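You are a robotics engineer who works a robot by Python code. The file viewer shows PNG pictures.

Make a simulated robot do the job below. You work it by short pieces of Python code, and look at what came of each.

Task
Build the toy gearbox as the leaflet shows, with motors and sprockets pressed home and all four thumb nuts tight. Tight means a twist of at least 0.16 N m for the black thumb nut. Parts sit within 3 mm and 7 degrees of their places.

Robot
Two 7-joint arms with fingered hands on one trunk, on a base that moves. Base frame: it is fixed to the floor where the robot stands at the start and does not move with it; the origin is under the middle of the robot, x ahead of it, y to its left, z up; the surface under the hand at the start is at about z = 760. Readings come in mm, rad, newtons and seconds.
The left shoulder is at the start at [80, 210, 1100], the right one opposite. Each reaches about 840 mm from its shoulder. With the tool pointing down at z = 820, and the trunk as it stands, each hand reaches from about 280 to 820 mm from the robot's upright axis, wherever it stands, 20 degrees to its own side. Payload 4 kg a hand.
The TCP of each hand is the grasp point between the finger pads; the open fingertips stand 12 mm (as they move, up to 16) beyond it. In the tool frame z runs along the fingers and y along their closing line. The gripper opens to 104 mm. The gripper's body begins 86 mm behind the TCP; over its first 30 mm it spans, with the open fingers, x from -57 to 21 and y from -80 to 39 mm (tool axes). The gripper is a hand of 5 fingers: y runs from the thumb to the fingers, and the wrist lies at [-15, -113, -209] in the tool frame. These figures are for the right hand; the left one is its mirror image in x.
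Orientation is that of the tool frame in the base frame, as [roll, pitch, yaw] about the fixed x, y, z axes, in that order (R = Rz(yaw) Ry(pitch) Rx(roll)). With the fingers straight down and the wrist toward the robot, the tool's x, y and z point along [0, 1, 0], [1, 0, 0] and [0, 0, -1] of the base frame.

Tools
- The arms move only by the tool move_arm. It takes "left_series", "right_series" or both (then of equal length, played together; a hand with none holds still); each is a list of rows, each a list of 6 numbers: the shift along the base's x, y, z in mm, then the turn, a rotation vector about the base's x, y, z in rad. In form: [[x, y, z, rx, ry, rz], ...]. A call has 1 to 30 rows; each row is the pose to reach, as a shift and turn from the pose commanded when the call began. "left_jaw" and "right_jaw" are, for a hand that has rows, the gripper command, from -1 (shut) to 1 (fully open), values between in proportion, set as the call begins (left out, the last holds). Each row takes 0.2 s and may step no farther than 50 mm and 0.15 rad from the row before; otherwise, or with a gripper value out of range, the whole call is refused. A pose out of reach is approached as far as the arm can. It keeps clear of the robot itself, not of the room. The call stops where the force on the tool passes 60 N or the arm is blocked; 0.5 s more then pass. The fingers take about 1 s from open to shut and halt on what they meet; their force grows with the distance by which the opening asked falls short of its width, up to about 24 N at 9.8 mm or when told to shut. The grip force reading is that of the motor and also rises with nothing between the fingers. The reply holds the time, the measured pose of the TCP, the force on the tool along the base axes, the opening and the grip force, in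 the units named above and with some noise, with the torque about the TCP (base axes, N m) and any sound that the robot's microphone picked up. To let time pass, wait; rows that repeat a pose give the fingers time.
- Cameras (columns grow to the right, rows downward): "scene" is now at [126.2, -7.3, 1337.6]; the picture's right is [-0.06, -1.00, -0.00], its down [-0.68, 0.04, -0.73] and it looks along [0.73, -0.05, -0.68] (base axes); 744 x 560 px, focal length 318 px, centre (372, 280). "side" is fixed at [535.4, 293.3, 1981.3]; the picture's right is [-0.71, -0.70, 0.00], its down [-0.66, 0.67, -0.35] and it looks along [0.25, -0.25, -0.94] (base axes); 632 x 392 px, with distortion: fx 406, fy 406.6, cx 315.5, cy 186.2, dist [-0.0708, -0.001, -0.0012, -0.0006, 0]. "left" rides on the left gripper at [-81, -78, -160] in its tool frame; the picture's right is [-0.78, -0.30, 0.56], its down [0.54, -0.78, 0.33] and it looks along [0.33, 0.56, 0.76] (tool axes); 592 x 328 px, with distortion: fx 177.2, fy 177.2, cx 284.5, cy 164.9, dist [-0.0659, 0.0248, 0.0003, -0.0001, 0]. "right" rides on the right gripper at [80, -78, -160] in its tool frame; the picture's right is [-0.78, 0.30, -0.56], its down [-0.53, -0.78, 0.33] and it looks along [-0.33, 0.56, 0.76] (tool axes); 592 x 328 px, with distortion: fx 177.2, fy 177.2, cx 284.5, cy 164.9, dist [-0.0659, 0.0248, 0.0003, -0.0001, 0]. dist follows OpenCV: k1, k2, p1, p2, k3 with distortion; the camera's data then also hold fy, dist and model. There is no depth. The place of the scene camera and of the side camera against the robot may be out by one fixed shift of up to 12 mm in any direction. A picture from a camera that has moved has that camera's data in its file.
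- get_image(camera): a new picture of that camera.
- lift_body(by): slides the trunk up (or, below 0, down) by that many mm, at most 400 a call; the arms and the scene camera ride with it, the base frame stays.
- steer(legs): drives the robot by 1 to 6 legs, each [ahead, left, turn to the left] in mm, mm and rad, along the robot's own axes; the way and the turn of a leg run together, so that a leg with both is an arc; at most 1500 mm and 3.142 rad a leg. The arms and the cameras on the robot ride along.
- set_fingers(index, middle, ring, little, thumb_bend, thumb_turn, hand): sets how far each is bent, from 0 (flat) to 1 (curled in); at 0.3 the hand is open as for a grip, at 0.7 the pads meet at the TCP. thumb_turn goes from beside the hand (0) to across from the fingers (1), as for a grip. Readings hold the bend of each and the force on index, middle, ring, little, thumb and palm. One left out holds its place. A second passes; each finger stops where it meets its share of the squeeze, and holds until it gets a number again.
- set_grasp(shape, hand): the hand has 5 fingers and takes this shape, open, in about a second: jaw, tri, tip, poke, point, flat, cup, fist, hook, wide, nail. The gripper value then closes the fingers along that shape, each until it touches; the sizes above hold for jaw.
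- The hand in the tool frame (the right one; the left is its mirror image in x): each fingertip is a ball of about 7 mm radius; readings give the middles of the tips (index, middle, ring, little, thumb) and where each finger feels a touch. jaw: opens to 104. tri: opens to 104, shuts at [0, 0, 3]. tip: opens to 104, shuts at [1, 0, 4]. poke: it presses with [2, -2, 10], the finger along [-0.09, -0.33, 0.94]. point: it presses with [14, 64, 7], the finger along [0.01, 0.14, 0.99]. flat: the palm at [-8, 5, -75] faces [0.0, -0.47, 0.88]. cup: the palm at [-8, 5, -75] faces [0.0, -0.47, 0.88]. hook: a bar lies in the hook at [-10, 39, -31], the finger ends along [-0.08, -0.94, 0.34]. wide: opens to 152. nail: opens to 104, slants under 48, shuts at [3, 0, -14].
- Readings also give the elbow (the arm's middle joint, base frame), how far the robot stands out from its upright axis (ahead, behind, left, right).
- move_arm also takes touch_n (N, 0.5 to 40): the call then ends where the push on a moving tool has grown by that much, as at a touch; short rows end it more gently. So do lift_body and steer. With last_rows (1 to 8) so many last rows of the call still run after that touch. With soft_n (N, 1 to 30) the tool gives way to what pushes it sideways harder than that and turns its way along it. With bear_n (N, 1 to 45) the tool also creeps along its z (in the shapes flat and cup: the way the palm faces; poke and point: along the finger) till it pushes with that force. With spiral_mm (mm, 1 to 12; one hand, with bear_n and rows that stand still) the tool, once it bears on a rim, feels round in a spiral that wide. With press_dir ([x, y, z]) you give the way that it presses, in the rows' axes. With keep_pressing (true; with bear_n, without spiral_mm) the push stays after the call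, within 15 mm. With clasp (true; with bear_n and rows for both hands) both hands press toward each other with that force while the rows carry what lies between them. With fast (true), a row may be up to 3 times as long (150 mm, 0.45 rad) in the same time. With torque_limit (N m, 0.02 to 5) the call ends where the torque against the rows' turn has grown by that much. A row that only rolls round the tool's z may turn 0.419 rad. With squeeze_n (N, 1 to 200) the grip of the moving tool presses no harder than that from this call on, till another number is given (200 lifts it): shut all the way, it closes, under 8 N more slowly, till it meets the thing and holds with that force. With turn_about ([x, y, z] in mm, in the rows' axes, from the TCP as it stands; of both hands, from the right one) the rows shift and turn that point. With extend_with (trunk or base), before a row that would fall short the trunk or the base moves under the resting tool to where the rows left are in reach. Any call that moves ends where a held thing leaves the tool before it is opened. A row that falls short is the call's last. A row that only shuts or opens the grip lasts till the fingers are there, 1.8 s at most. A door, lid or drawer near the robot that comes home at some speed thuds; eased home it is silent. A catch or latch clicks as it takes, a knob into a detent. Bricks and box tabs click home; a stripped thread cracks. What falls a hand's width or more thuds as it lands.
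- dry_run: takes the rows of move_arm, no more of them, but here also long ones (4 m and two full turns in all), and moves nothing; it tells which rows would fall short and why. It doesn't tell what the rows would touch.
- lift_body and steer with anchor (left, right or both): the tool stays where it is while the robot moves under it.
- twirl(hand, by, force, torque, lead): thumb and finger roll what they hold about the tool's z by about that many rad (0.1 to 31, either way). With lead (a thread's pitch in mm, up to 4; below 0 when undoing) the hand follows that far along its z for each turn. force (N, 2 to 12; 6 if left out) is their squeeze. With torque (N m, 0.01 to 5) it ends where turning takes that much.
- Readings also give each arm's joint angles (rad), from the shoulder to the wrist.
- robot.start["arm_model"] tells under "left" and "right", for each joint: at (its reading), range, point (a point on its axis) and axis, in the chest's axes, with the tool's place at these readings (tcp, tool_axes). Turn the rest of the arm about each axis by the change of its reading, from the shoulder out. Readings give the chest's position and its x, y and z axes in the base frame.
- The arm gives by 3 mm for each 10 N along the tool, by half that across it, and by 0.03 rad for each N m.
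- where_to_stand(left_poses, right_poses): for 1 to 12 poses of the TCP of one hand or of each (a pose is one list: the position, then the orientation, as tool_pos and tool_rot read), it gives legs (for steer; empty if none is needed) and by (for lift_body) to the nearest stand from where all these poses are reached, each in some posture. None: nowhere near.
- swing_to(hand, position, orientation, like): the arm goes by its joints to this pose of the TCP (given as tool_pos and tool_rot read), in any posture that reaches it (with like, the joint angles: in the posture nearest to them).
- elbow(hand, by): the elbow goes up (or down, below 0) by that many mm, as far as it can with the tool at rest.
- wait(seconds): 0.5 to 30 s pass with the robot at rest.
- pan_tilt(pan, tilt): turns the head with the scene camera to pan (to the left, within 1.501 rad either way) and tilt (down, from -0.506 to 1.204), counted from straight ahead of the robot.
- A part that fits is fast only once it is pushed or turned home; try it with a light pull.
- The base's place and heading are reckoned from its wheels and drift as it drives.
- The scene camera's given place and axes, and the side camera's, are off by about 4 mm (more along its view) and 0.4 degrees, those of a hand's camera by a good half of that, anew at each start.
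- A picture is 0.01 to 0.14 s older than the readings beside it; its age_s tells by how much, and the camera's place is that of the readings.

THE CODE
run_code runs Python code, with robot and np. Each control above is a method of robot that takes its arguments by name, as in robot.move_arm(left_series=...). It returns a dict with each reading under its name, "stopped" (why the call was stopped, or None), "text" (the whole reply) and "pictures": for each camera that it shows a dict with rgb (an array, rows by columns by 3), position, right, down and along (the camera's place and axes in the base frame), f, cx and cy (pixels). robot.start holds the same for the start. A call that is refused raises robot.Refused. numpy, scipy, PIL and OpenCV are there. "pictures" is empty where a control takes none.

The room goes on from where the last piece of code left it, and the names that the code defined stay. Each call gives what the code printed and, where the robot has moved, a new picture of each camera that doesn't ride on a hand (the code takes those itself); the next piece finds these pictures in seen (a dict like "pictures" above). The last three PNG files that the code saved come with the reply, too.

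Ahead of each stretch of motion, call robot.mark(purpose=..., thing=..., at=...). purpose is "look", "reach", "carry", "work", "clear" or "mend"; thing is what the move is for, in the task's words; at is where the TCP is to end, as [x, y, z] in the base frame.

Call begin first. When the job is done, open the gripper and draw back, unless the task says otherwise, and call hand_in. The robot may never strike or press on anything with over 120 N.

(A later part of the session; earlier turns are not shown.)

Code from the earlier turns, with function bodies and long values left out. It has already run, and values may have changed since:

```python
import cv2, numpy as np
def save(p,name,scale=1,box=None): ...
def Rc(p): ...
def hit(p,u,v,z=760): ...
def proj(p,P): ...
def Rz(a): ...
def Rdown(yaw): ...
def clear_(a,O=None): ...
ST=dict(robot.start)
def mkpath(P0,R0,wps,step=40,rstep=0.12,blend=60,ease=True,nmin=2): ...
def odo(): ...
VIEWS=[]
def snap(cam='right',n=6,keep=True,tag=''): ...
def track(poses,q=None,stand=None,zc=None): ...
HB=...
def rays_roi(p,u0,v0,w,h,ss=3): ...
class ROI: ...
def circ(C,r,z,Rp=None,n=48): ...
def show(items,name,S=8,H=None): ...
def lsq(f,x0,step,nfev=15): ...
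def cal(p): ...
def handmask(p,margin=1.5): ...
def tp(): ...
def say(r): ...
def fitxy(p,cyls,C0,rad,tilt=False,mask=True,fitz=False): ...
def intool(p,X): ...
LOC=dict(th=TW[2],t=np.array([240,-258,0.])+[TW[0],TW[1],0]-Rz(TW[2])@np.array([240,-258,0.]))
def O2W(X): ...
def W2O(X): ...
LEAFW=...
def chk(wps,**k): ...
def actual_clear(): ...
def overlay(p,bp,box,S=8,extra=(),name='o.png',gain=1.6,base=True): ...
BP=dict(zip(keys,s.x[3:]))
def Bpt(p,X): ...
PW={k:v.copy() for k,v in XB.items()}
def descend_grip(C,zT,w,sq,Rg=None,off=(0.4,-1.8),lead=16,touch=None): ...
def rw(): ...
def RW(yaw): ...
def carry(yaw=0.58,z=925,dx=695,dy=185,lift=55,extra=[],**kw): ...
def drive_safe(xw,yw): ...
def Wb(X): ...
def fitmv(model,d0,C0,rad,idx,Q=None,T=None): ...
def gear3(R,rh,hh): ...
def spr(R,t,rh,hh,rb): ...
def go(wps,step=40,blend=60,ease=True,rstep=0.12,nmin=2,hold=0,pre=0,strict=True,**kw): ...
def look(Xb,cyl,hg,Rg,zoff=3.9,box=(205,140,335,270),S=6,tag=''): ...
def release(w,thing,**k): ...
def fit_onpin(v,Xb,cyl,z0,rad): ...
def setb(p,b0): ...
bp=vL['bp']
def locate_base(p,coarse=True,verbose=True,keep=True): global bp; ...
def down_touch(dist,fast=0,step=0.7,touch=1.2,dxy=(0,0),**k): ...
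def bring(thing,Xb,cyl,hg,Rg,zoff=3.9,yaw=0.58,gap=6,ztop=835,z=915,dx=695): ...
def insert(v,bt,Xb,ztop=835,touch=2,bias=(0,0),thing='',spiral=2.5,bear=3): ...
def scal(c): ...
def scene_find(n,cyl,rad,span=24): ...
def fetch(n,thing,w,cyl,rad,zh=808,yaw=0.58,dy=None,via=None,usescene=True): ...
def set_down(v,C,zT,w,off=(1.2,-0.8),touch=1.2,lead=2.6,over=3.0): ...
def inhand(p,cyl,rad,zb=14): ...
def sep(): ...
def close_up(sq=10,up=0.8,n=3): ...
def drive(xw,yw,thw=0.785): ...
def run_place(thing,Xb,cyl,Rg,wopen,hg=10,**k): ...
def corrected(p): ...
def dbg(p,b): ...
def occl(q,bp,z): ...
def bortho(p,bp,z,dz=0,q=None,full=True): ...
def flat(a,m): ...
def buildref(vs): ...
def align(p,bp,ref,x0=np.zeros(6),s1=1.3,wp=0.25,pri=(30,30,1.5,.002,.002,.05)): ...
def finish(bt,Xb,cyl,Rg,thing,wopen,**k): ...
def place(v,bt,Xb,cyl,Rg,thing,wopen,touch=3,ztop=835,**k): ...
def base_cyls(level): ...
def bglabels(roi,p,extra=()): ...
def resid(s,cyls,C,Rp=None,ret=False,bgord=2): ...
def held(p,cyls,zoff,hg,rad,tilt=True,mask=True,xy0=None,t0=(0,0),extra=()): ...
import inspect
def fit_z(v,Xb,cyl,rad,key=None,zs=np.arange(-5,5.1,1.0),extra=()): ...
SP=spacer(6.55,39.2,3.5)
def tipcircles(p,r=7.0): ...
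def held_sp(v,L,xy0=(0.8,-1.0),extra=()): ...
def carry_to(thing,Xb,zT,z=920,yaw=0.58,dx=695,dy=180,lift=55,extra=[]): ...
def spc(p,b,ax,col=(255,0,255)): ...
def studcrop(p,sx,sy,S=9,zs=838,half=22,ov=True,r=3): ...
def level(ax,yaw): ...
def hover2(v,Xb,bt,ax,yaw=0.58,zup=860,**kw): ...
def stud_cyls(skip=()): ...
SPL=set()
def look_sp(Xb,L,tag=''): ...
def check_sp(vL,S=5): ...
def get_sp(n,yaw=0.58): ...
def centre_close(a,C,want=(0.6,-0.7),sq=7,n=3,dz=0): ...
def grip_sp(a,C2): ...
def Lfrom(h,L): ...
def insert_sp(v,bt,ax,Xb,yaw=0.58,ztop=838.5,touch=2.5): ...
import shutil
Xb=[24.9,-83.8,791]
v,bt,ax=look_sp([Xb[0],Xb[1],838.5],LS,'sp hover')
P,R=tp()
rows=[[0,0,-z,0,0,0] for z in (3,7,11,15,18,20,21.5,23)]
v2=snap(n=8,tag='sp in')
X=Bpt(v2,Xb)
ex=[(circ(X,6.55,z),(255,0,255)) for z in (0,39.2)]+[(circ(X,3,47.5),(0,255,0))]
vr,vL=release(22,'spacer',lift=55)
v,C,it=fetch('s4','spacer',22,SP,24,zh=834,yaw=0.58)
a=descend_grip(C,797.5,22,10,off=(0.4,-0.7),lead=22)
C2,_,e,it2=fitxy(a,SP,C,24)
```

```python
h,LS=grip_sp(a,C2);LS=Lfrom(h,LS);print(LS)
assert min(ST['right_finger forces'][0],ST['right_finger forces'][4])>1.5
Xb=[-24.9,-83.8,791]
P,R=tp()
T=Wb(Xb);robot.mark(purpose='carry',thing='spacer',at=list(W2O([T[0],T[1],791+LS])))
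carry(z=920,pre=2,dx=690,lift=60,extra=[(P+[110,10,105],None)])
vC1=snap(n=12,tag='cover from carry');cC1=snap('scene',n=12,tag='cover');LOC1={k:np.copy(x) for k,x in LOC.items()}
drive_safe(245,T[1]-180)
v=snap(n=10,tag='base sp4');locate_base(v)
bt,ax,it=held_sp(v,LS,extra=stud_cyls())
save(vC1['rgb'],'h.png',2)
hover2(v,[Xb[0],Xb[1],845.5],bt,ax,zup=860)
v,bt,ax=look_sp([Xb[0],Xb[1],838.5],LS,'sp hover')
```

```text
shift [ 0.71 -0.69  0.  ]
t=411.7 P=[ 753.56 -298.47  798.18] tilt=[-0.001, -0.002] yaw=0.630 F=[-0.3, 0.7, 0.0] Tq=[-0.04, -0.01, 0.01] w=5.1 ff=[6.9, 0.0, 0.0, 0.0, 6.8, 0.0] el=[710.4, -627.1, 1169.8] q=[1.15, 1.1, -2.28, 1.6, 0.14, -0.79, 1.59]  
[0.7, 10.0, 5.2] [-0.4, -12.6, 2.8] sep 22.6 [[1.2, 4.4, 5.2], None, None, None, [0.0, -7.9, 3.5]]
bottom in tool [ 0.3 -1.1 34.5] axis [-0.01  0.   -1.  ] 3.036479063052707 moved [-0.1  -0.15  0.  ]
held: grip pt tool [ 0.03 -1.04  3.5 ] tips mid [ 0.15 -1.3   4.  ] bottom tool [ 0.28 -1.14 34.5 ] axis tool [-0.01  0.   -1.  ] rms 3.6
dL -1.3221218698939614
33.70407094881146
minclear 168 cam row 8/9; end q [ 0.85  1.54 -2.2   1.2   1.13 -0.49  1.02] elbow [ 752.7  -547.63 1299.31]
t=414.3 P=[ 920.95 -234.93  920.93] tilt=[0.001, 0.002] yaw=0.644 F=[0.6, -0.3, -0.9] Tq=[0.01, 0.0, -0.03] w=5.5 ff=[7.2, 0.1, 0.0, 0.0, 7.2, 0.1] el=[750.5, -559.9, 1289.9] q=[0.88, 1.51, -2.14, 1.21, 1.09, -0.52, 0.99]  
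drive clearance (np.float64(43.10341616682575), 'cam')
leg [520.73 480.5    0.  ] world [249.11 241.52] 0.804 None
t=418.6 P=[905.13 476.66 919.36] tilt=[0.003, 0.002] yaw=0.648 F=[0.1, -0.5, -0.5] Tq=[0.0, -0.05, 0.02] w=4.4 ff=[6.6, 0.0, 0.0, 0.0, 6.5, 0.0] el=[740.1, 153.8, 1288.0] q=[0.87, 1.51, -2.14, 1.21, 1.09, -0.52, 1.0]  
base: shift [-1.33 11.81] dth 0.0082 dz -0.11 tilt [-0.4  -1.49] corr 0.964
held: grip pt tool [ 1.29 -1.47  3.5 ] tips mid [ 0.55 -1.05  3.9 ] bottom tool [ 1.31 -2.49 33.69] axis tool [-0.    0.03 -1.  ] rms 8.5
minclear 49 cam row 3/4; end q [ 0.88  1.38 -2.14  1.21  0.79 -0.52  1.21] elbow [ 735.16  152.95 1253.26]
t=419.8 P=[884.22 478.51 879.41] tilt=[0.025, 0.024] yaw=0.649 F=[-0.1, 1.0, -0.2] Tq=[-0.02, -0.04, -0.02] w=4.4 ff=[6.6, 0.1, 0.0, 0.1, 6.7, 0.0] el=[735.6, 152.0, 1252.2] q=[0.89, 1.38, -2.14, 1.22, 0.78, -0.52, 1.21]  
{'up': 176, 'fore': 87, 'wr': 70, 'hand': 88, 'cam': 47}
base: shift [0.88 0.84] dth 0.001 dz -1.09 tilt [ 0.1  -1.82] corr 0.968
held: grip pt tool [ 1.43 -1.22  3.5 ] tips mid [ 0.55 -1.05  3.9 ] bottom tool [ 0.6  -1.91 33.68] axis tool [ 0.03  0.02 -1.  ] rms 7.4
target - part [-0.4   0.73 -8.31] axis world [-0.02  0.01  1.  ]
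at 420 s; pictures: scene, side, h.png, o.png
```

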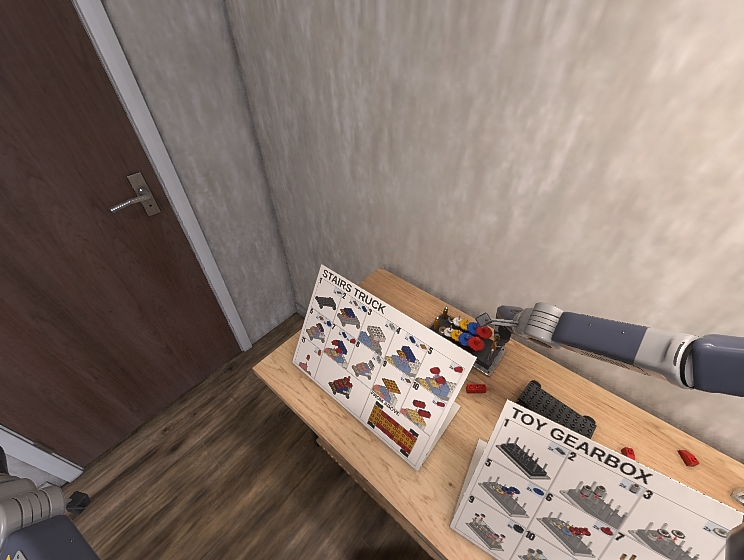

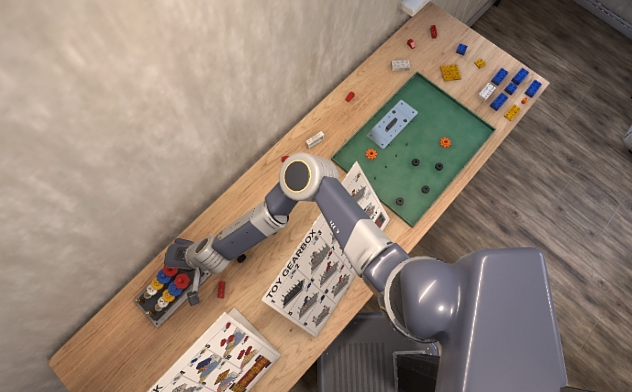

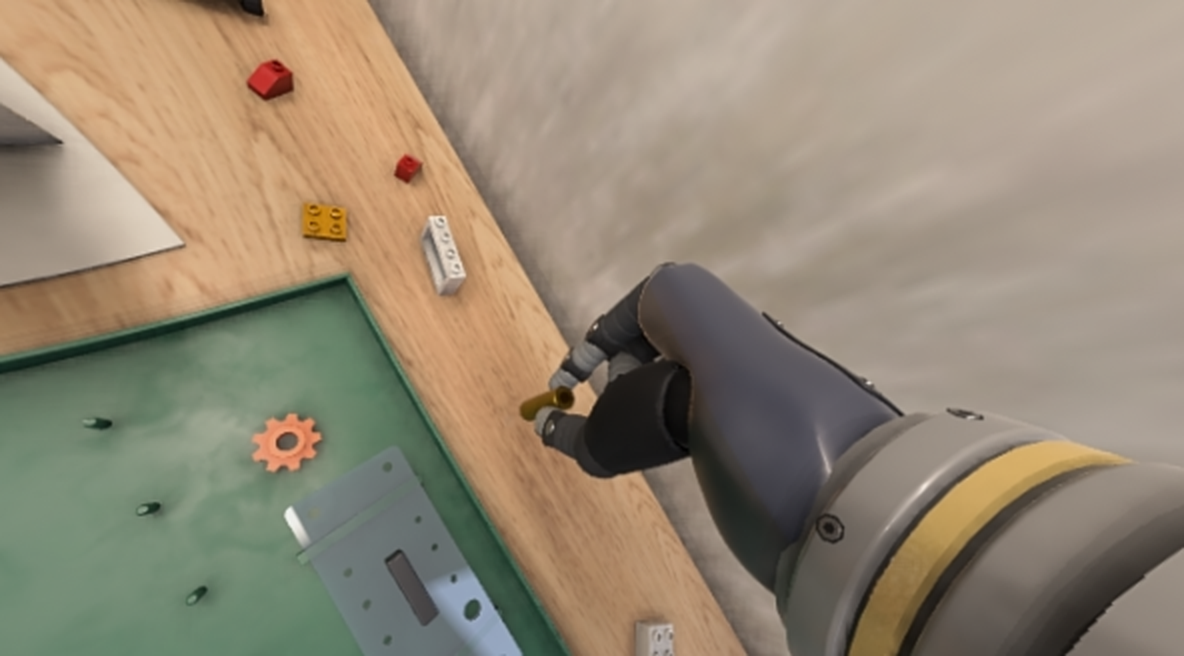

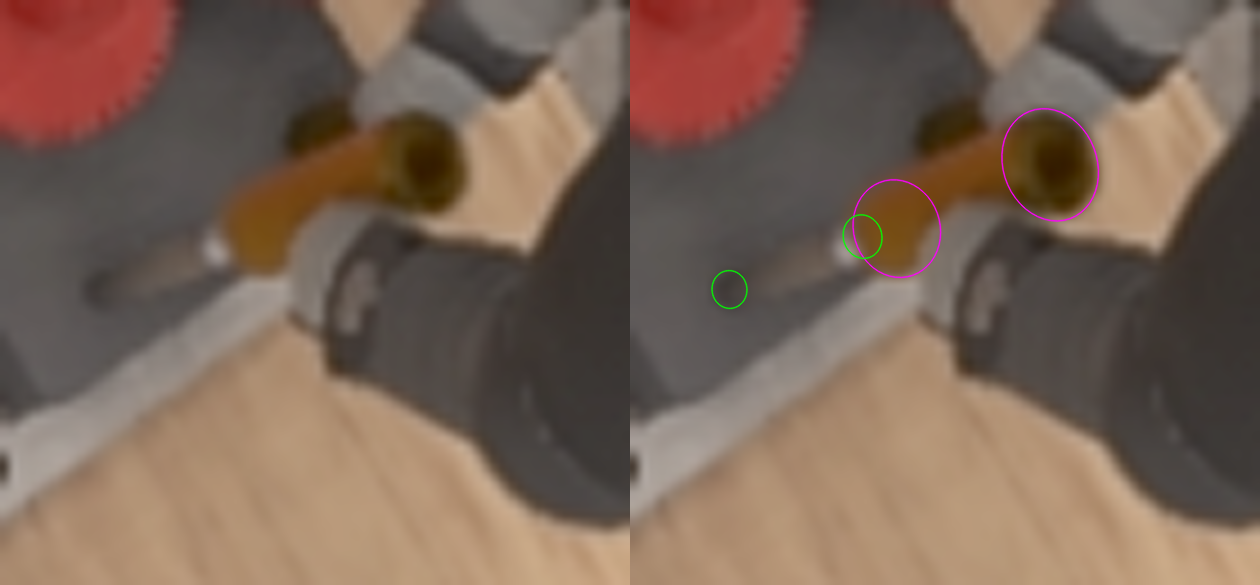

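```python
P,R=tp();s=chk([(P+[0,1,-58],RW(0.58))]);print(s);assert float(s.split()[1])>20
e=insert_sp(v,bt,ax,Xb,touch=3.5);print(actual_clear())
```

```text
minclear 49 cam row 0/4; end q [ 0.8   1.25 -2.18  1.01  0.81 -0.43  1.17] elbow [ 727.58  177.14 1218.86]
t=424.4 P=[885.71 478.89 820.92] tilt=[0.007, -0.0] yaw=0.639 F=[0.4, 0.4, 2.1] Tq=[-0.05, 0.0, -0.03] w=6.6 ff=[7.5, 0.0, 0.0, 0.0, 8.0, 0.0] el=[728.8, 174.4, 1215.5] q=[0.81, 1.26, -2.17, 1.04, 0.77, -0.46, 1.2]  
depth below tip 50.1 of 47.5
base: shift [ 0.46 -0.3 ] dth 0.0002 dz -1.46 tilt [1.65 0.23] corr 0.957
{'up': 138, 'fore': 72, 'wr': 56, 'hand': 76, 'cam': 61}
at 424 s; pictures: scene, side, o.png
```

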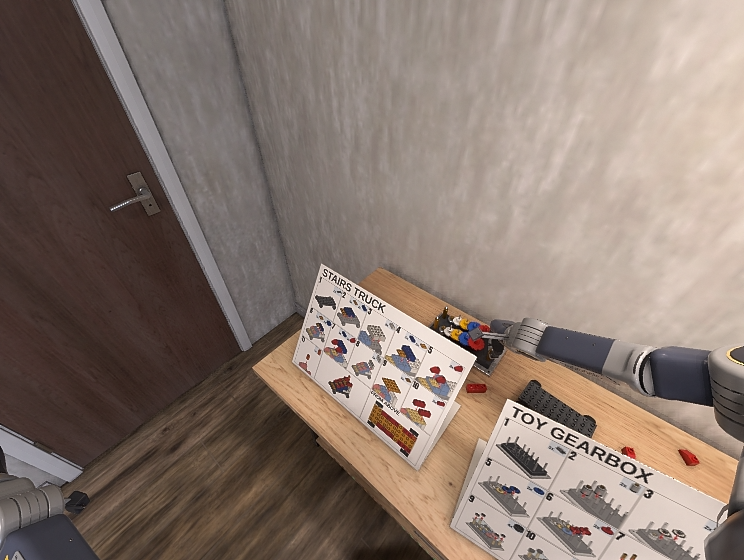

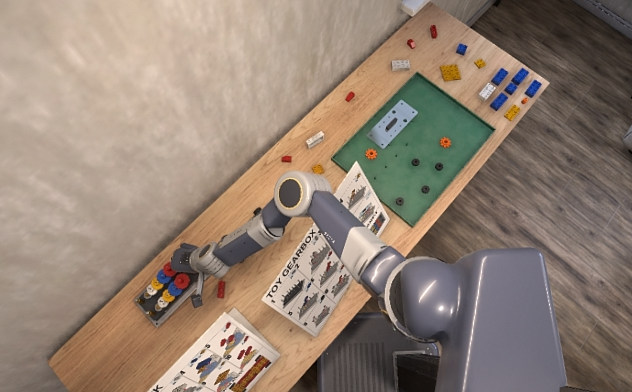

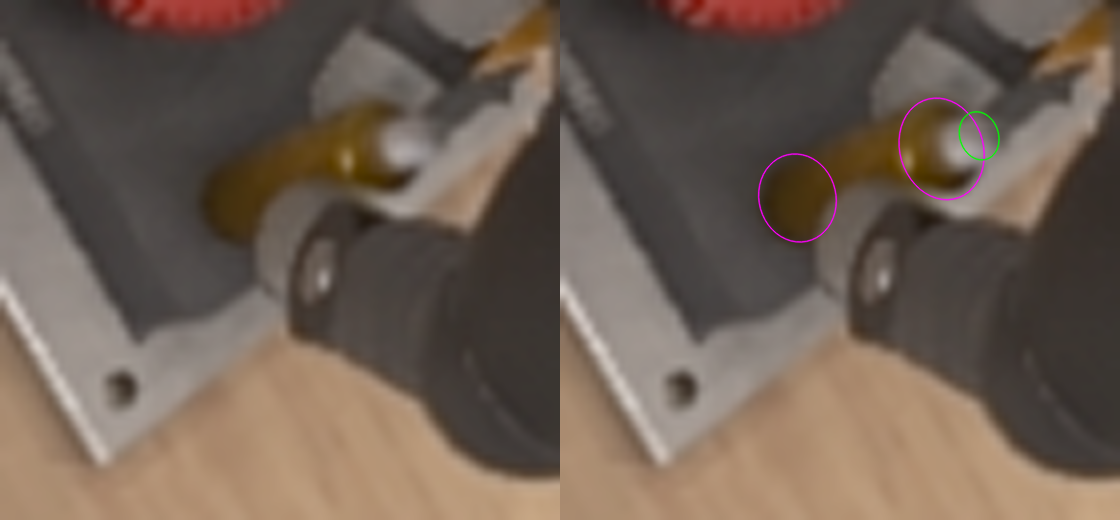

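```python
vr,vL=release(22,'spacer',lift=55);SPL.add((-1,-1));vSP=vL
check_sp(vL,4);shutil.copy('o.png','h.png')
print([(i,p['tag'],p['cam']) for i,p in enumerate(VIEWS) if 'bp' not in p])
```

```text
t=425.9 P=[883.83 480.5  821.35] tilt=[0.006, -0.0] yaw=0.639 F=[0.5, -0.4, 0.0] Tq=[-0.01, -0.01, 0.03] w=23.4 ff=[0.0, 0.0, 0.0, 0.0, 0.1, 0.1] el=[730.5, 173.0, 1218.7] q=[0.8, 1.25, -2.17, 1.04, 0.77, -0.46, 1.2]  
t=427.6 P=[917.16 478.87 919.43] tilt=[-0.001, -0.003] yaw=0.645 F=[-1.2, 0.0, 0.3] Tq=[0.03, 0.0, -0.01] w=23.3 ff=[0.1, 0.0, 0.0, 0.1, 0.0, 0.0] el=[740.2, 159.1, 1291.2] q=[0.85, 1.5, -2.15, 1.15, 1.16, -0.51, 0.93]  
{'up': 211, 'fore': 136, 'wr': 119, 'hand': 135, 'cam': 96}
base: shift [-0.07  0.17] dth -0.0022 dz -0.52 tilt [-0.24 -0.21] corr 0.979
[(0, 'hi0', 'right'), (1, 'hi0', 'scene'), (2, 'mA900', 'right'), (3, 'mA830', 'right'), (4, 'mA pre', 'right'), (5, 'mA held', 'right'), (6, 'carry0', 'right'), (7, 'base990', 'right'), (8, '', 'scene'), (12, 'pull', 'right'), (14, 'tray', 'right'), (15, 'tray full', 'scene'), (16, 'mB hover', 'right'), (17, 'pre', 'right'), (18, 'held', 'right'), (25, '', 'right'), (28, 'w1 hover', 'right'), (29, 'pre', 'right'), (30, '', 'right'), (31, 'held', 'right'), (32, '', 'right'), (33, '', 'right'), (34, 'pre', 'right'), (35, 'held', 'right'), (36, '', 'right'), (37, 'pre', 'right'), (38, 'held', 'right'), (39, '', 'right'), (46, 'w2 hover', 'right'), (47, '', 'right'), (48, '', 'right'), (49, 'held', 'right'), (53, 'released', 'right'), (55, 'y1 hover', 'right'), (56, 'down', 'right'), (57, 'held', 'right'), (58, 'held', 'right'), (63, 'released', 'right'), (65, 'y2 hover', 'right'), (66, 'down', 'right'), (67, 'held', 'right'), (71, 'released', 'right'), (73, 'b1 hover', 'right'), (74, 'down', 'right'), (75, 'held',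 'right'), (79, 'released', 'right'), (81, 'b2 hover', 'right'), (82, 'down', 'right'), (83, '', 'right'), (84, '', 'right'), (85, 'held', 'right'), (89, 'released', 'right'), (91, 'r1 hover', 'right'), (92, 'down', 'right'), (93, 'held', 'right'), (98, 'released', 'right'), (100, 'r2 hover', 'right'), (101, 'down', 'right'), (102, 'held', 'right'), (109, 'released', 'right'), (111, 'gears done', 'scene'), (112, 's1 hover', 'right'), (113, 'pre', 'right'), (114, 'held', 'right'), (118, 'released', 'right'), (120, 's2 hover', 'right'), (121, 'pre', 'right'), (122, 'held', 'right'), (126, 'released', 'right'), (128, 's3 hover', 'right'), (129, 'pre', 'right'), (130, 'held', 'right'), (135, 'released', 'right'), (137, 's4 hover', 'right'), (138, 'tray s4', 'scene'), (139, 'pre', 'right'), (140, 'held', 'right'), (141, 'cover from carry', 'right'), (142, 'cover', 'scene'), (146, 'released', 'right')]
at 428 s; pictures: scene, side, o.png, h.png
```

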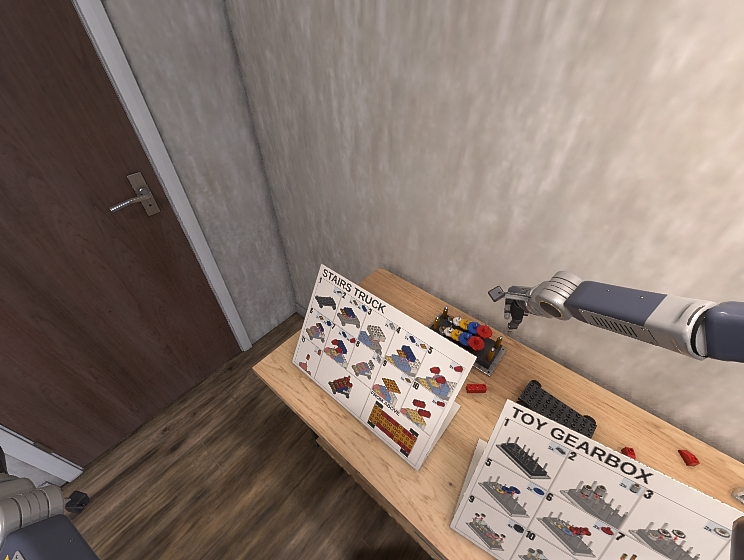

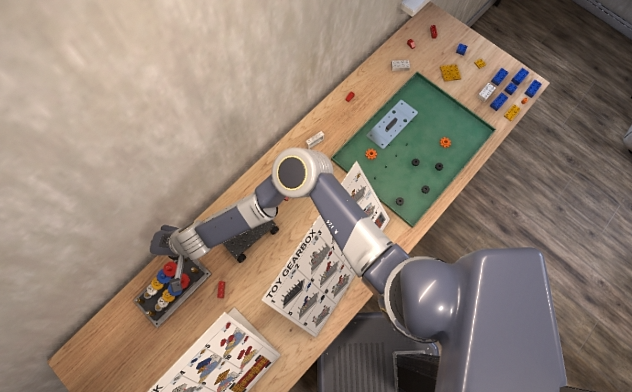

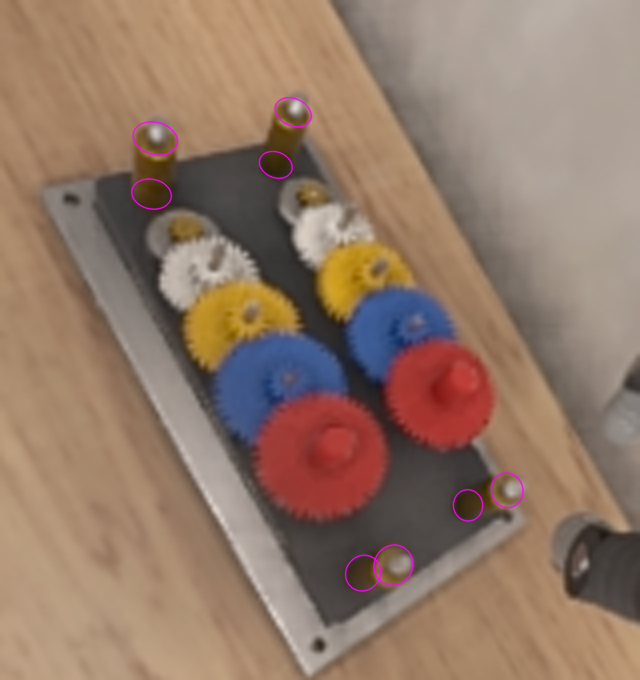

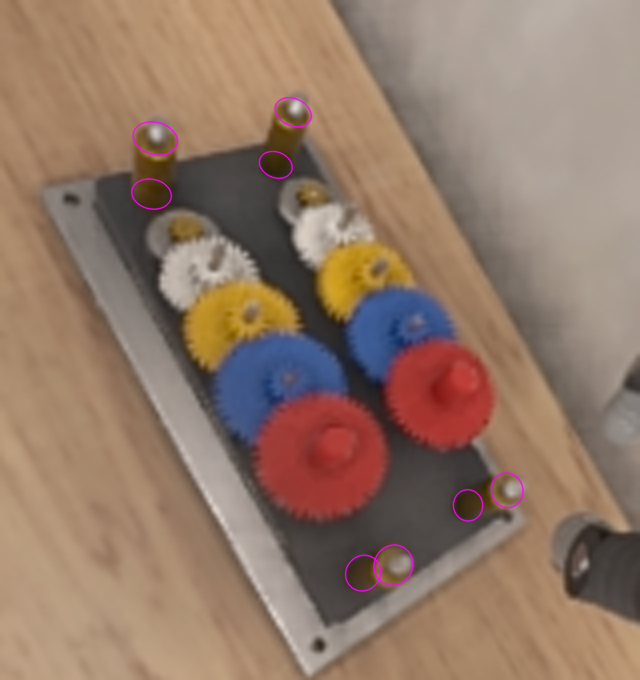

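```python
def z(p,box,S,g=1.2): return cv2.resize(np.clip(255*(p['rgb'][box[1]:box[3],box[0]:box[2]]/255.)**(1/g),0,255).astype(np.uint8),None,fx=S,fy=S,interpolation=cv2.INTER_CUBIC)
def hs(ims):
    H=max(i.shape[0] for i in ims);return np.hstack([np.pad(i,((0,H-i.shape[0]),(0,4),(0,0))) for i in ims])
save(hs([z(vC1,(130,210,290,328),5),z(cC1,(450,355,570,450),6)]),'o.png')
save(hs([z(VIEWS[112],(20,0,180,210),4),z(VIEWS[112],(300,225,400,328),6)]),'h.png')
sd=snap('side',n=12,keep=False);save(hs([z(sd,(360,90,430,160),9),z(VIEWS[137],(180,100,400,300),3)]),'r.png')
```

```text
at 428 s; pictures: o.png, h.png, r.png
```

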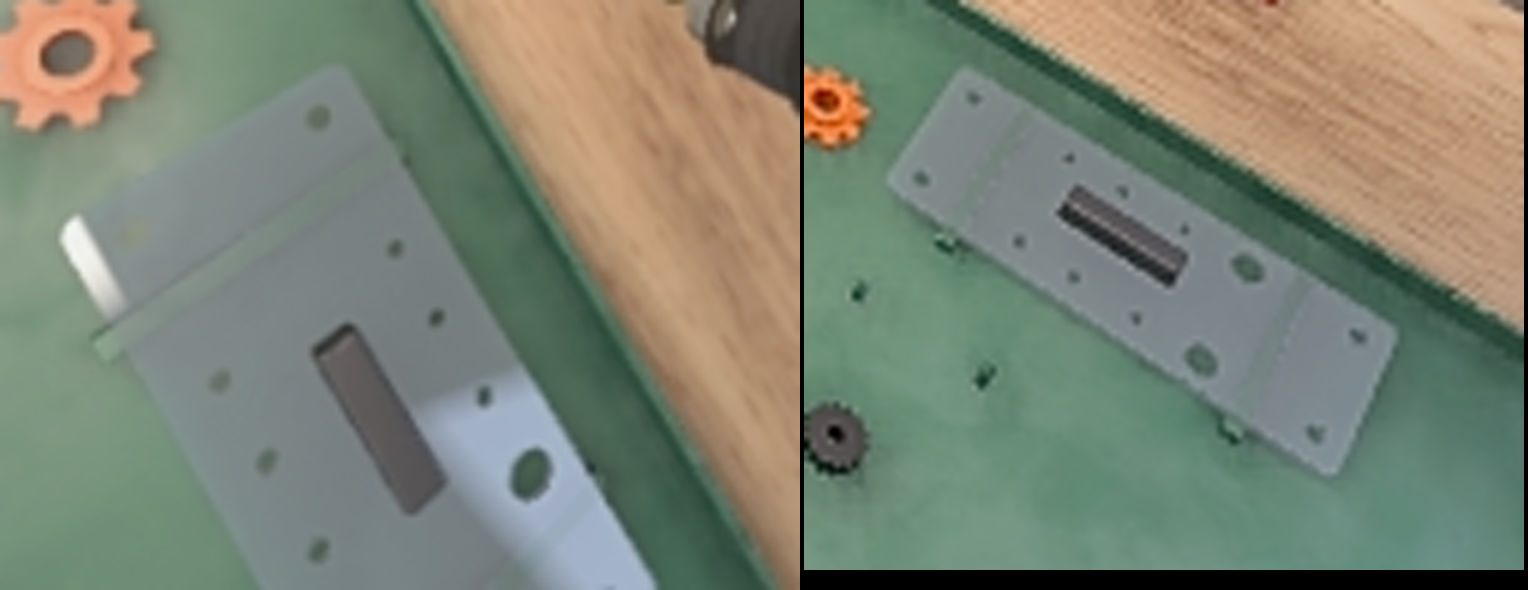

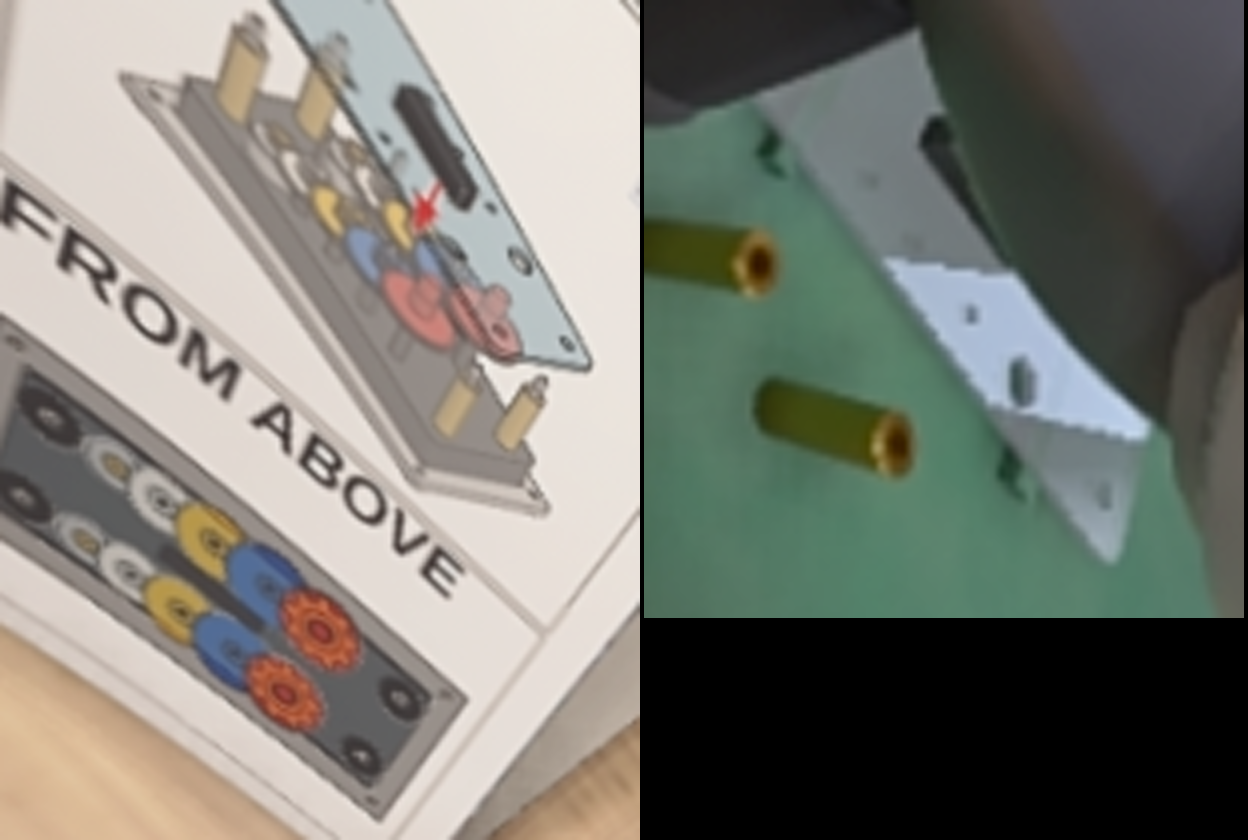

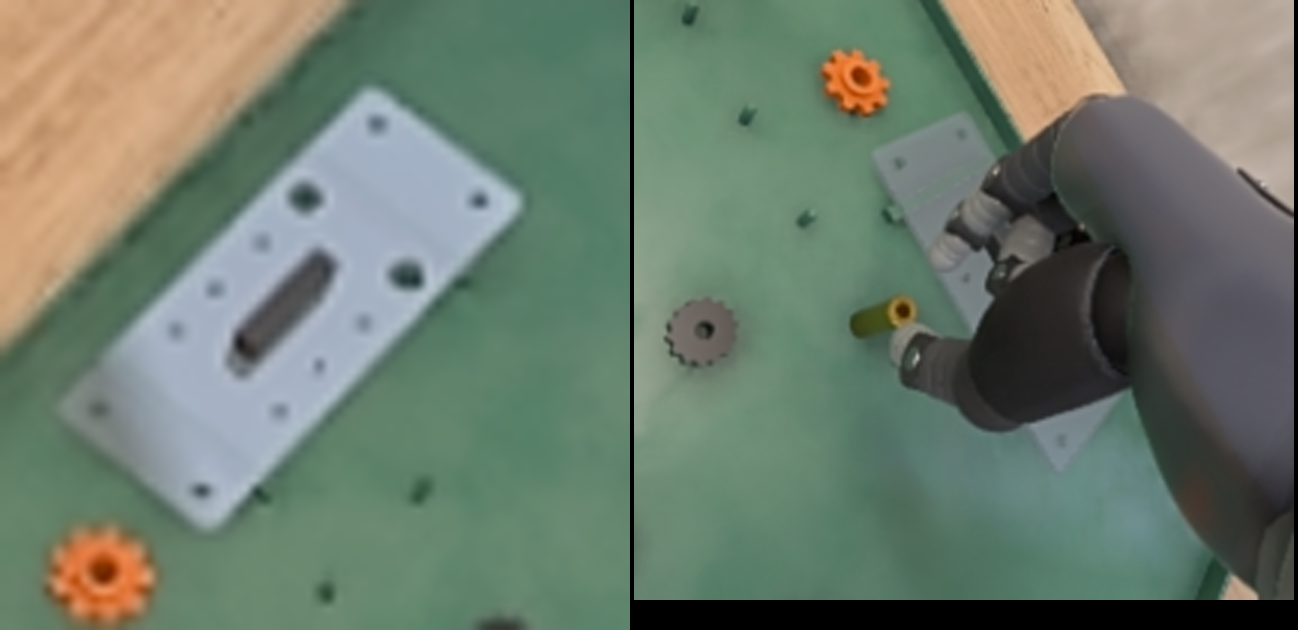

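```python
HOLES=np.array([[s*24.9,83.8,3.5] for s in(1,-1)]+[[s*25,BP['y%d'%i],7 if i==3 else 2.6] for s in(1,-1) for i in range(4)]+[[s*24.9,-83.8,3.5] for s in(1,-1)])
def px(pts,o,S,dx=0): return np.array([[o[0]+(x-dx+.5)/S-.5,o[1]+(y+.5)/S-.5] for x,y in pts])
obsA=(cal(vC1),[0,1,2,3,4,5,6,7,8],px([(318,118),(135,234),(395,248),(436,318),(484,396),(531,474),(220,380),(267,461),(318,549)],(130,210),5))
obsB=(scal(cC1),list(range(12)),px([(973,97),(921,178),(1069,157),(1122,191),(1184,229),(1248,268),(1020,241),(1074,276),(1136,317),(1201,359),(1358,335),(1315,433)],(450,355),6,804))
obsC=(cal(VIEWS[137]),[0,1,6,11],px([(961,133),(899,163),(967,278),(1061,441)],(180,100),3,634))
def cpts(x,Pl): return np.array(x[:3])+np.asarray(Pl)@Rz(x[3]).T
def H3(ids): return np.c_[HOLES[ids,:2],np.zeros(len(ids))]
for obs in ([obsA],[obsB],[obsC],[obsA,obsC]):
    f=lambda x:np.concatenate([(proj(q,cpts(x,H3(ids)))-uv).ravel() for q,ids,uv in obs])
    x,e=lsq(f,[840,-330,778,0.05],[.3,.3,.3,.002],30);print(x,e,x[3])
xc=x
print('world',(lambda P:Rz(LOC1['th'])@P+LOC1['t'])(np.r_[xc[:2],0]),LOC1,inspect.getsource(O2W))
# handle
hA=px([(318,360),(355,335),(446,480),(412,515),(312,350),(349,323)],(130,210),5);hB=px([(1066,203),(1074,185),(1187,255),(1178,272),(1058,212),(1171,287)],(450,355),6,804)
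fA=lambda x:np.concatenate([(proj(q,cpts(x,H3(ids)))-uv).ravel() for q,ids,uv in [obsA]]);xA,_=lsq(fA,xc,[.3,.3,.3,.002],30)
fB=lambda x:np.concatenate([(proj(q,cpts(x,H3(ids)))-uv).ravel() for q,ids,uv in [obsB]]);xB,_=lsq(fB,xc,[.3,.3,.3,.002],30)
def hres(y):
    w,y1,y0,h=y
    A=[[-w,y1,h],[w,y1,h],[w,y0,h],[-w,y0,h],[-w,y1,1.5],[w,y1,1.5]];B=[[-w,y1,h],[w,y1,h],[w,y0,h],[-w,y0,h],[-w,y1,1.5],[-w,y0,1.5]]
    return np.r_[(proj(obsA[0],cpts(xA,A))-hA).ravel(),(proj(obsB[0],cpts(xB,B))-hB).ravel()]
y,e=lsq(hres,[5,26,-26,13],.2,20);print('handle',y,e)
```

```text
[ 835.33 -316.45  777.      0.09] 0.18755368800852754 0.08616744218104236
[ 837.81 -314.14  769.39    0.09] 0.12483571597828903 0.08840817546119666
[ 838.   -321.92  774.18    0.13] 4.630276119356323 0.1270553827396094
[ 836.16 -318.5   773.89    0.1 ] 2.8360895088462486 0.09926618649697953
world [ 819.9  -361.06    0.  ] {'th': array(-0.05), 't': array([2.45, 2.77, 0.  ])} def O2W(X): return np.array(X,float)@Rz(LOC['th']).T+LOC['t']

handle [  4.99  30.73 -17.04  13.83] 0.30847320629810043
at 428 s; pictures: none, as the robot has not moved
```

```python
obsC=(obsC[0],[0,1,7,11],obsC[2])
for obs in ([obsC],[obsA,obsC],[obsA,obsB,obsC]):
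    f=lambda x:np.concatenate([(proj(q,cpts(x,H3(ids)))-uv).ravel() for q,ids,uv in obs])
    x,e=lsq(f,[840,-330,778,0.05],[.3,.3,.3,.002],30);print(x,e,x[3])
am=robot.start['arm_model']['right'];print([j['range'] for j in am['joints']] if 'joints' in am else am.keys())
```

```text
[ 835.34 -315.67  775.41    0.09] 0.14492231516080278 0.08750287028315351
[ 835.28 -316.42  775.97    0.09] 0.3076192044407868 0.08609138414900207
[ 834.97 -315.84  775.74    0.09] 0.5322525076634299 0.08502846284523485
dict_keys(['at', 'range', 'point', 'axis', 'slides', 'tcp', 'tool_axes'])
at 428 s; pictures: none, as the robot has not moved
```

```python
print(np.array(am['range']).round(2).tolist())
def evalw(xw,yw,th,Pw,yaw,q0=None,zc=None,start=(695,185,920,0.58)):
    zc=ST['chest position'][2] if zc is None else zc
    off=Rz(-odo()[2])[:2,:2]@(np.array(ST['chest position'][:2])-odo()[:2]);c=np.array([xw,yw])+Rz(th)[:2,:2]@off
    q=np.array(ST['right_joint angles']) if q0 is None else q0
    P0=np.array([xw+start[0],yw+start[1],start[2]]);poses=[(P0,Rdown(start[3]))]*2+mkpath(P0,Rdown(start[3]),[(np.array(Pw,float),Rdown(yaw))])
    tr=track(poses,q,(c[0],c[1],th),zc);q,a=tr[-1];cl=clear_(a,LEAFW);hp=HB@Rdown(yaw).T+Pw;cl['box']=np.linalg.norm(LEAFW[None]-hp[:,None],axis=2).min()
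    return q,{k:round(x) for k,x in cl.items()},a
for xw in (245,280):
  for yw in (280,325,380,430,480):
    q,cl,a=evalw(xw,yw,0.8,[932,512,844],0.025);print(xw,yw,q.round(2),cl,a['E'].round(),np.linalg.norm(a['P']-[932,512,844]).round(1))
```

```text
[[-1.87, 1.87], [-1.15, 2.16], [-2.57, 2.57], [0.03, 2.57], [-2.86, 2.86], [-2.01, 2.01], [-3.0, 3.0]]
245 280 [ 0.5   1.26 -2.09  0.79  0.91 -0.84  1.6 ] {'up': 141, 'fore': 53, 'wr': 39, 'hand': 59, 'cam': 108, 'box': 150} [ 729.  260. 1219.] 0.0
245 325 [ 0.66  1.28 -2.11  0.95  0.82 -0.84  1.65] {'up': 148, 'fore': 54, 'wr': 39, 'hand': 59, 'cam': 108, 'box': 150} [ 738.  261. 1225.] 0.0
245 380 [ 0.84  1.29 -2.14  1.11  0.73 -0.83  1.67] {'up': 152, 'fore': 54, 'wr': 39, 'hand': 59, 'cam': 108, 'box': 150} [ 738.  264. 1229.] 0.0
245 430 [ 1.    1.3  -2.17  1.21  0.66 -0.8   1.66] {'up': 153, 'fore': 54, 'wr': 39, 'hand': 59, 'cam': 108, 'box': 150} [ 731.  268. 1231.] 0.0
245 480 [ 1.15  1.31 -2.19  1.28  0.6  -0.75  1.62] {'up': 154, 'fore': 52, 'wr': 39, 'hand': 59, 'cam': 108, 'box': 150} [ 717.  276. 1234.] 0.0
280 280 [ 0.54  1.27 -2.08  0.95  0.81 -0.93  1.73] {'up': 150, 'fore': 56, 'wr': 39, 'hand': 59, 'cam': 108, 'box': 150} [ 767.  250. 1220.] 0.0
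280 325 [ 0.7   1.28 -2.11  1.1   0.73 -0.93  1.76] {'up': 155, 'fore': 56, 'wr': 39, 'hand': 59, 'cam': 108, 'box': 150} [ 773.  250. 1223.] 0.0
280 380 [ 0.88  1.28 -2.14  1.25  0.63 -0.92  1.77] {'up': 156, 'fore': 56, 'wr': 39, 'hand': 59, 'cam': 108, 'box': 150} [ 771.  252. 1225.] 0.0
280 430 [ 1.04  1.29 -2.17  1.35  0.56 -0.88  1.75] {'up': 156, 'fore': 56, 'wr': 39, 'hand': 59, 'cam': 108, 'box': 150} [ 761.  256. 1227.] 0.0
280 480 [ 1.21  1.29 -2.2   1.42  0.5  -0.83  1.71] {'up': 154, 'fore': 55, 'wr': 39, 'hand': 59, 'cam': 108, 'box': 150} [ 744.  262. 1229.] 0.0
at 428 s; pictures: none, as the robot has not moved
```

```python
xc=np.array([835.3,-316.3,776.0,0.0862])
Pc=Rz(LOC1['th'])@np.r_[xc[:2],0]+LOC1['t'];thc=xc[3]+LOC1['th'];print(Pc,thc)
PW['cover']=np.r_[Pc[:2],776.]
for yw in (-560,-510,-460,-420):
    q,cl,a=evalw(240,yw,0.8,[Pc[0],Pc[1],790],thc);print(yw,q.round(2),cl,a['E'].round())
```

```text
[ 819.17 -358.82    0.  ] 0.03137975446731308
-560 [ 0.64  1.1  -2.1   1.15  0.52 -1.03  1.94] {'up': 516, 'fore': 253, 'wr': 236, 'hand': 252, 'cam': 172, 'box': 257} [ 714. -622. 1174.]
-510 [ 0.83  1.1  -2.16  1.28  0.41 -1.03  1.94] {'up': 517, 'fore': 253, 'wr': 236, 'hand': 252, 'cam': 172, 'box': 257} [ 714. -623. 1173.]
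-460 [ 1.02  1.09 -2.21  1.39  0.32 -1.01  1.92] {'up': 518, 'fore': 253, 'wr': 236, 'hand': 252, 'cam': 172, 'box': 257} [ 704. -623. 1173.]
-420 [ 1.18  1.09 -2.25  1.46  0.25 -0.97  1.89] {'up': 512, 'fore': 253, 'wr': 236, 'hand': 252, 'cam': 172, 'box': 257} [ 690. -622. 1174.]
at 428 s; pictures: none, as the robot has not moved
```

```python
CD=dict(hx=37.,hy=95.5,rc=3.,t=3.,rs=3.5,rp=2.7,rb=7.)
def cover_sdf(X,D):
    qx=np.abs(X[...,0])-D['hx']+D['rc'];qy=np.abs(X[...,1])-D['hy']+D['rc']
    d=-(np.hypot(np.maximum(qx,0),np.maximum(qy,0))+np.minimum(np.maximum(qx,qy),0)-D['rc'])
    for hx_,hy_,r in HOLES:
        r=D['rb'] if r>5 else D['rs'] if r>3 else D['rp'];d=np.minimum(d,np.hypot(X[...,0]-hx_,X[...,1]-hy_)-r)
    return d
def raysof(q):
    if 'rays' not in globals() or True:
        h_,w_=q['rgb'].shape[:2];U,V=np.meshgrid(np.arange(w_),np.arange(h_));uv=np.c_[U.ravel(),V.ravel()].astype(float)
        X=hit(q,uv,float(q['position'][2])-100.) if False else None
    return None
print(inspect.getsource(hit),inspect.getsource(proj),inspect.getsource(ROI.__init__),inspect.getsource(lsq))
```

```text
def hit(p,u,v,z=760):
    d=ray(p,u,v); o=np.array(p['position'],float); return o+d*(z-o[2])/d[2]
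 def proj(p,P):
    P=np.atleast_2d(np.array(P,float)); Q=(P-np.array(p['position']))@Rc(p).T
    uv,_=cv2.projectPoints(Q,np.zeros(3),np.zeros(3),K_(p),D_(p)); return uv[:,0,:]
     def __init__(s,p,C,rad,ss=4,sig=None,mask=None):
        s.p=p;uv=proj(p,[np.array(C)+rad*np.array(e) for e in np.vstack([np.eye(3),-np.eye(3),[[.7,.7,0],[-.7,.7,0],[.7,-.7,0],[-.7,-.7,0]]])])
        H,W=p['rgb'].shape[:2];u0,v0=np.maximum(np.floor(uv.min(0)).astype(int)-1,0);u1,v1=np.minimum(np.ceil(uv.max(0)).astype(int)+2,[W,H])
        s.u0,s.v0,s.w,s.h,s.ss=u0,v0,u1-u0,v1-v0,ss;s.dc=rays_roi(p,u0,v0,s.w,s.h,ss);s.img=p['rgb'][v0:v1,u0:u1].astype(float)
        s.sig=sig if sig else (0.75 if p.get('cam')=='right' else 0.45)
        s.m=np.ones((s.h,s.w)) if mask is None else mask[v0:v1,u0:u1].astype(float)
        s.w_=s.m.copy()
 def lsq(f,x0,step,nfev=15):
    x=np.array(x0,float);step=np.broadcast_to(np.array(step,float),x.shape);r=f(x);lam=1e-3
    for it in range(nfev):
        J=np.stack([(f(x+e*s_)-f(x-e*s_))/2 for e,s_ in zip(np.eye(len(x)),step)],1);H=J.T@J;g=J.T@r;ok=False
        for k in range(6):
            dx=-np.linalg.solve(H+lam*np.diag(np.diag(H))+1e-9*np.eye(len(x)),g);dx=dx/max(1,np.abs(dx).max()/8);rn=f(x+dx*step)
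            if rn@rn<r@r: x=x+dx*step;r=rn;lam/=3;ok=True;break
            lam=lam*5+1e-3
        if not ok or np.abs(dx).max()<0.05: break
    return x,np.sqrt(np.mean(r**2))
at 428 s; pictures: none, as the robot has not moved
```

```python
class CovFit:
    def __init__(s,p,C,Rm,q=None,mask=None,band=6,D=None,xmask=None):
        s.q=q=cal(p) if q is None else q;s.D=D or CD
        cs=np.array([[sx*46,sy*104,0] for sx in(1,-1) for sy in (1,0.5,0,-0.5,-1)]);uv=proj(q,C+cs@Rm.T);H,W=p['rgb'].shape[:2]
        u0,v0=np.clip(np.floor(uv.min(0)).astype(int)-2,0,[W-2,H-2]);u1,v1=np.clip(np.ceil(uv.max(0)).astype(int)+2,0,[W,H]);s.box=(u0,v0,u1,v1);s.ss=2
        s.d=rays_roi(q,u0,v0,u1-u0,v1-v0,2)@Rc(q);s.h,s.w=v1-v0,u1-u0;s.img=p['rgb'][v0:v1,u0:u1].astype(np.float32)
        m=np.ones((s.h,s.w),np.float32) if mask is None else mask[v0:v1,u0:u1].astype(np.float32)
        hb=np.array([[sx*7.5,y,z] for sx in(1,-1) for y in(-20,34) for z in(0,15)]);hm=np.ones((H,W),np.uint8);cv2.fillConvexPoly(hm,cv2.convexHull(proj(q,C+hb@Rm.T).round().astype(np.int32)),0)
        m=m*hm[v0:v1,u0:u1]
        sd=s.sd(C,Rm,0,s.D).reshape(s.h*2,s.w*2)[::2,::2];s.m=m;s.sel=(m>0)&(np.abs(sd)<band);s.m=m*(np.abs(sd)<band+3)
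    def sd(s,C,Rm,z,D):
        o=Rm.T@(np.array(s.q['position'])-C);d=s.d@Rm;t=(z-o[2])/d[:,2];s.t=t;return cover_sdf(o[:2]+d[:,:2]*t[:,None],D)
    def cov(s,C,Rm,D=None):
        D=D or s.D;sd=np.maximum(s.sd(C,Rm,D['t']/2,D),s.sd(C,Rm,-D['t']/2,D));c=np.clip(0.5+sd/(np.abs(s.t)/177*0.55),0,1).astype(np.float32).reshape(s.h*2,s.w*2)
        return cv2.GaussianBlur(cv2.resize(c,(s.w,s.h),interpolation=cv2.INTER_AREA),(0,0),0.7)
    def resid(s,C,Rm,D=None,ret=False,sig=3.):
        c=s.cov(C,Rm,D)[...,None];m=s.m[...,None];g=lambda a:cv2.GaussianBlur((a*m).astype(np.float32),(0,0),sig).reshape(a.shape[:2]+(-1,))
        n=g(np.ones_like(c))+1e-6;mc=g(c)/n;mI=g(s.img)/n;a=(g(c*s.img)/n-mc*mI)/(g(c*c)/n-mc*mc+0.002);syn=mI+a*(c-mc)
        if ret: return syn
        r=(syn-s.img)[s.sel];nr=np.linalg.norm(r,axis=1,keepdims=True);return (r/(1+(nr/8)**2)**0.25).ravel()
def cover_lines(C,Rm,D=None,col=(255,0,255),handle=True):
    D=D or CD;o=np.array([[sx*D['hx'],y,D['t']/2] for sx,ys in((1,np.linspace(-D['hy'],D['hy'],12)),(-1,np.linspace(D['hy'],-D['hy'],12))) for y in ys]);o=np.vstack([o,o[:1]]);L=[(C+o@Rm.T,col)]
    for x,y,r in HOLES: r=D['rb'] if r>5 else D['rs'] if r>3 else D['rp'];L.append((circ(C+Rm@[x,y,0],r,0,Rm),col))
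    if handle: L.append((C+np.array([[-5,-17,13.8],[5,-17,13.8],[5,30.7,13.8],[-5,30.7,13.8],[-5,-17,13.8]])@Rm.T,(255,255,0)))
    return L
C0=xc[:3];R0=Rz(xc[3])
Fs=[CovFit(vC1,C0,R0,mask=handmask(vC1,2)),CovFit(VIEWS[137],C0+[0,.8,0],R0,mask=handmask(VIEWS[137],4))]
def f(x):
    D=dict(CD,hx=x[0],hy=x[1],rs=x[2],rp=x[3],rb=x[4])
    return np.r_[Fs[0].resid(x[5:8],Rz(x[8]),D),Fs[1].resid(x[9:12],Rz(x[12]),D)]
x,e=lsq(f,np.r_[37,95.5,3.5,2.7,7,xc,xc],[.3]*8+[.003]+[.3]*3+[.003],25);print(x,e,x[8],x[12])
D=dict(CD,hx=x[0],hy=x[1],rs=x[2],rp=x[3],rb=x[4])
save(hs([overlay(vC1,bp,(130,210,290,328),5,cover_lines(x[5:8],Rz(x[8]),D),name=None,base=False,gain=1.2),overlay(VIEWS[137],bp,(240,125,360,270),5,cover_lines(x[9:12],Rz(x[12]),D),name=None,base=False,gain=1.2)]),'o.png')
```

```text
[  37.61   95.34    3.72    2.6     6.81  835.27 -316.22  778.46    0.09  836.5  -315.15  773.72    0.09] 3.0720224 0.08806763080901057 0.08892589305556686
at 428 s; pictures: o.png
```

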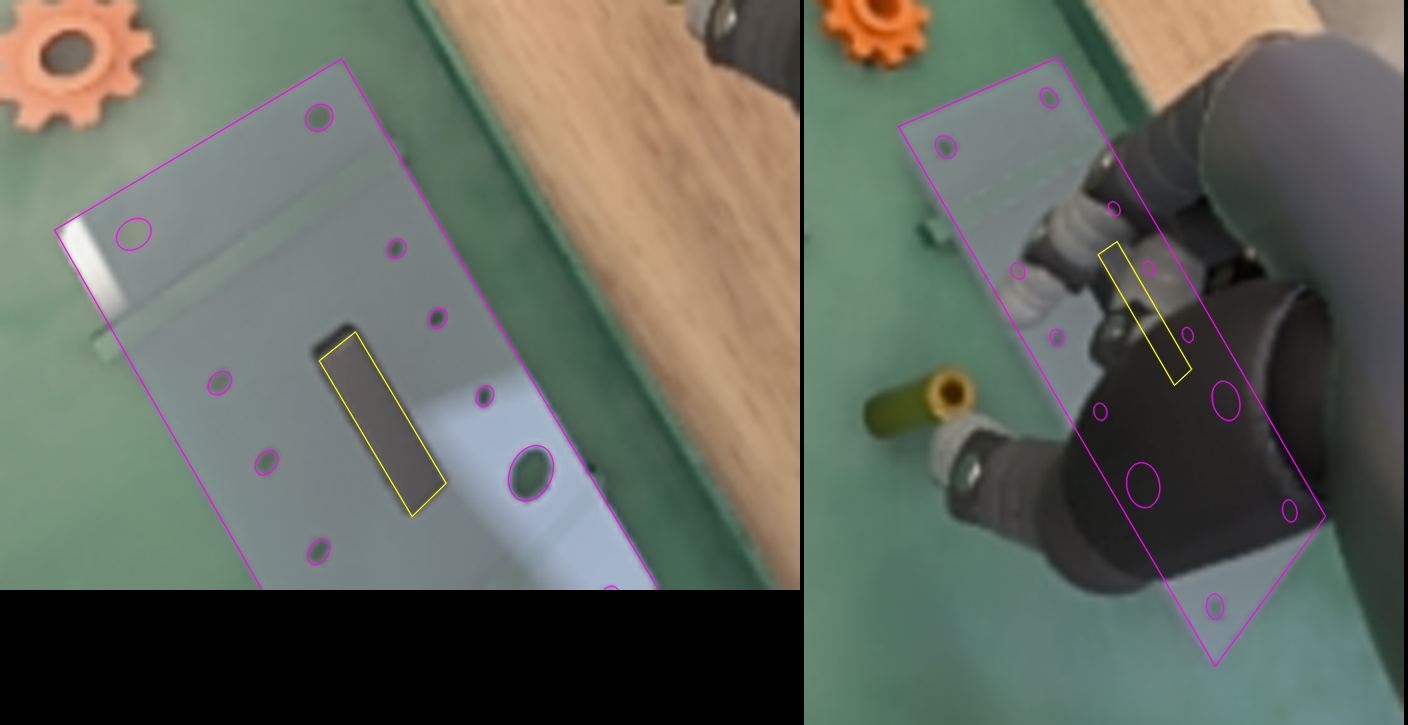

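```python
CD.update(hx=37.6,hy=95.4,rs=3.7,rp=2.6,rb=6.8)
robot.mark(purpose='reach',thing='cover',at=list(W2O(np.r_[PW['cover'][:2],790])))
say(robot.set_grasp(shape='tri',hand='right'));print(ST['right_fingertips'])
drive_safe(242,-520)
v=snap(n=12,tag='cover above');save(v['rgb'],'h.png',2)
C0=W2O(PW['cover']);th0=thc-LOC['th']
overlay(v,bp,(100,150,330,328),4,cover_lines(C0,Rz(th0)),base=False,gain=1.2)
```

```text
t=428.5 P=[916.61 479.23 919.59] tilt=[-0.002, -0.003] yaw=0.645 F=[0.2, -0.1, 0.6] Tq=[-0.01, 0.04, -0.03] w=99.4 ff=[0.0, 0.0, 0.0, 0.1, 0.0, 0.1] el=[740.2, 159.1, 1291.2] q=[0.85, 1.5, -2.15, 1.15, 1.16, -0.51, 0.93]  
[[8.0, 58.2, 3.2], [-10.2, 55.1, 3.9], [-25.3, -6.5, -55.5], [-37.3, -8.0, -62.5], [-0.6, -59.2, 2.1]]
drive clearance (np.float64(58.87442253200156), 'cam')
leg [-547.29 -518.7     0.  ] world [ 225.75 -514.6 ] 0.802 None
t=433.1 P=[ 943.49 -267.18  920.  ] tilt=[-0.001, -0.003] yaw=0.649 F=[-1.0, 0.3, -0.8] Tq=[0.0, 0.03, 0.01] w=104.0 ff=[0.1, 0.0, 0.0, 0.0, 0.0, 0.1] el=[771.3, -586.7, 1290.0] q=[0.85, 1.5, -2.15, 1.15, 1.16, -0.51, 0.93]
at 433 s; pictures: scene, side, h.png, o.png
```

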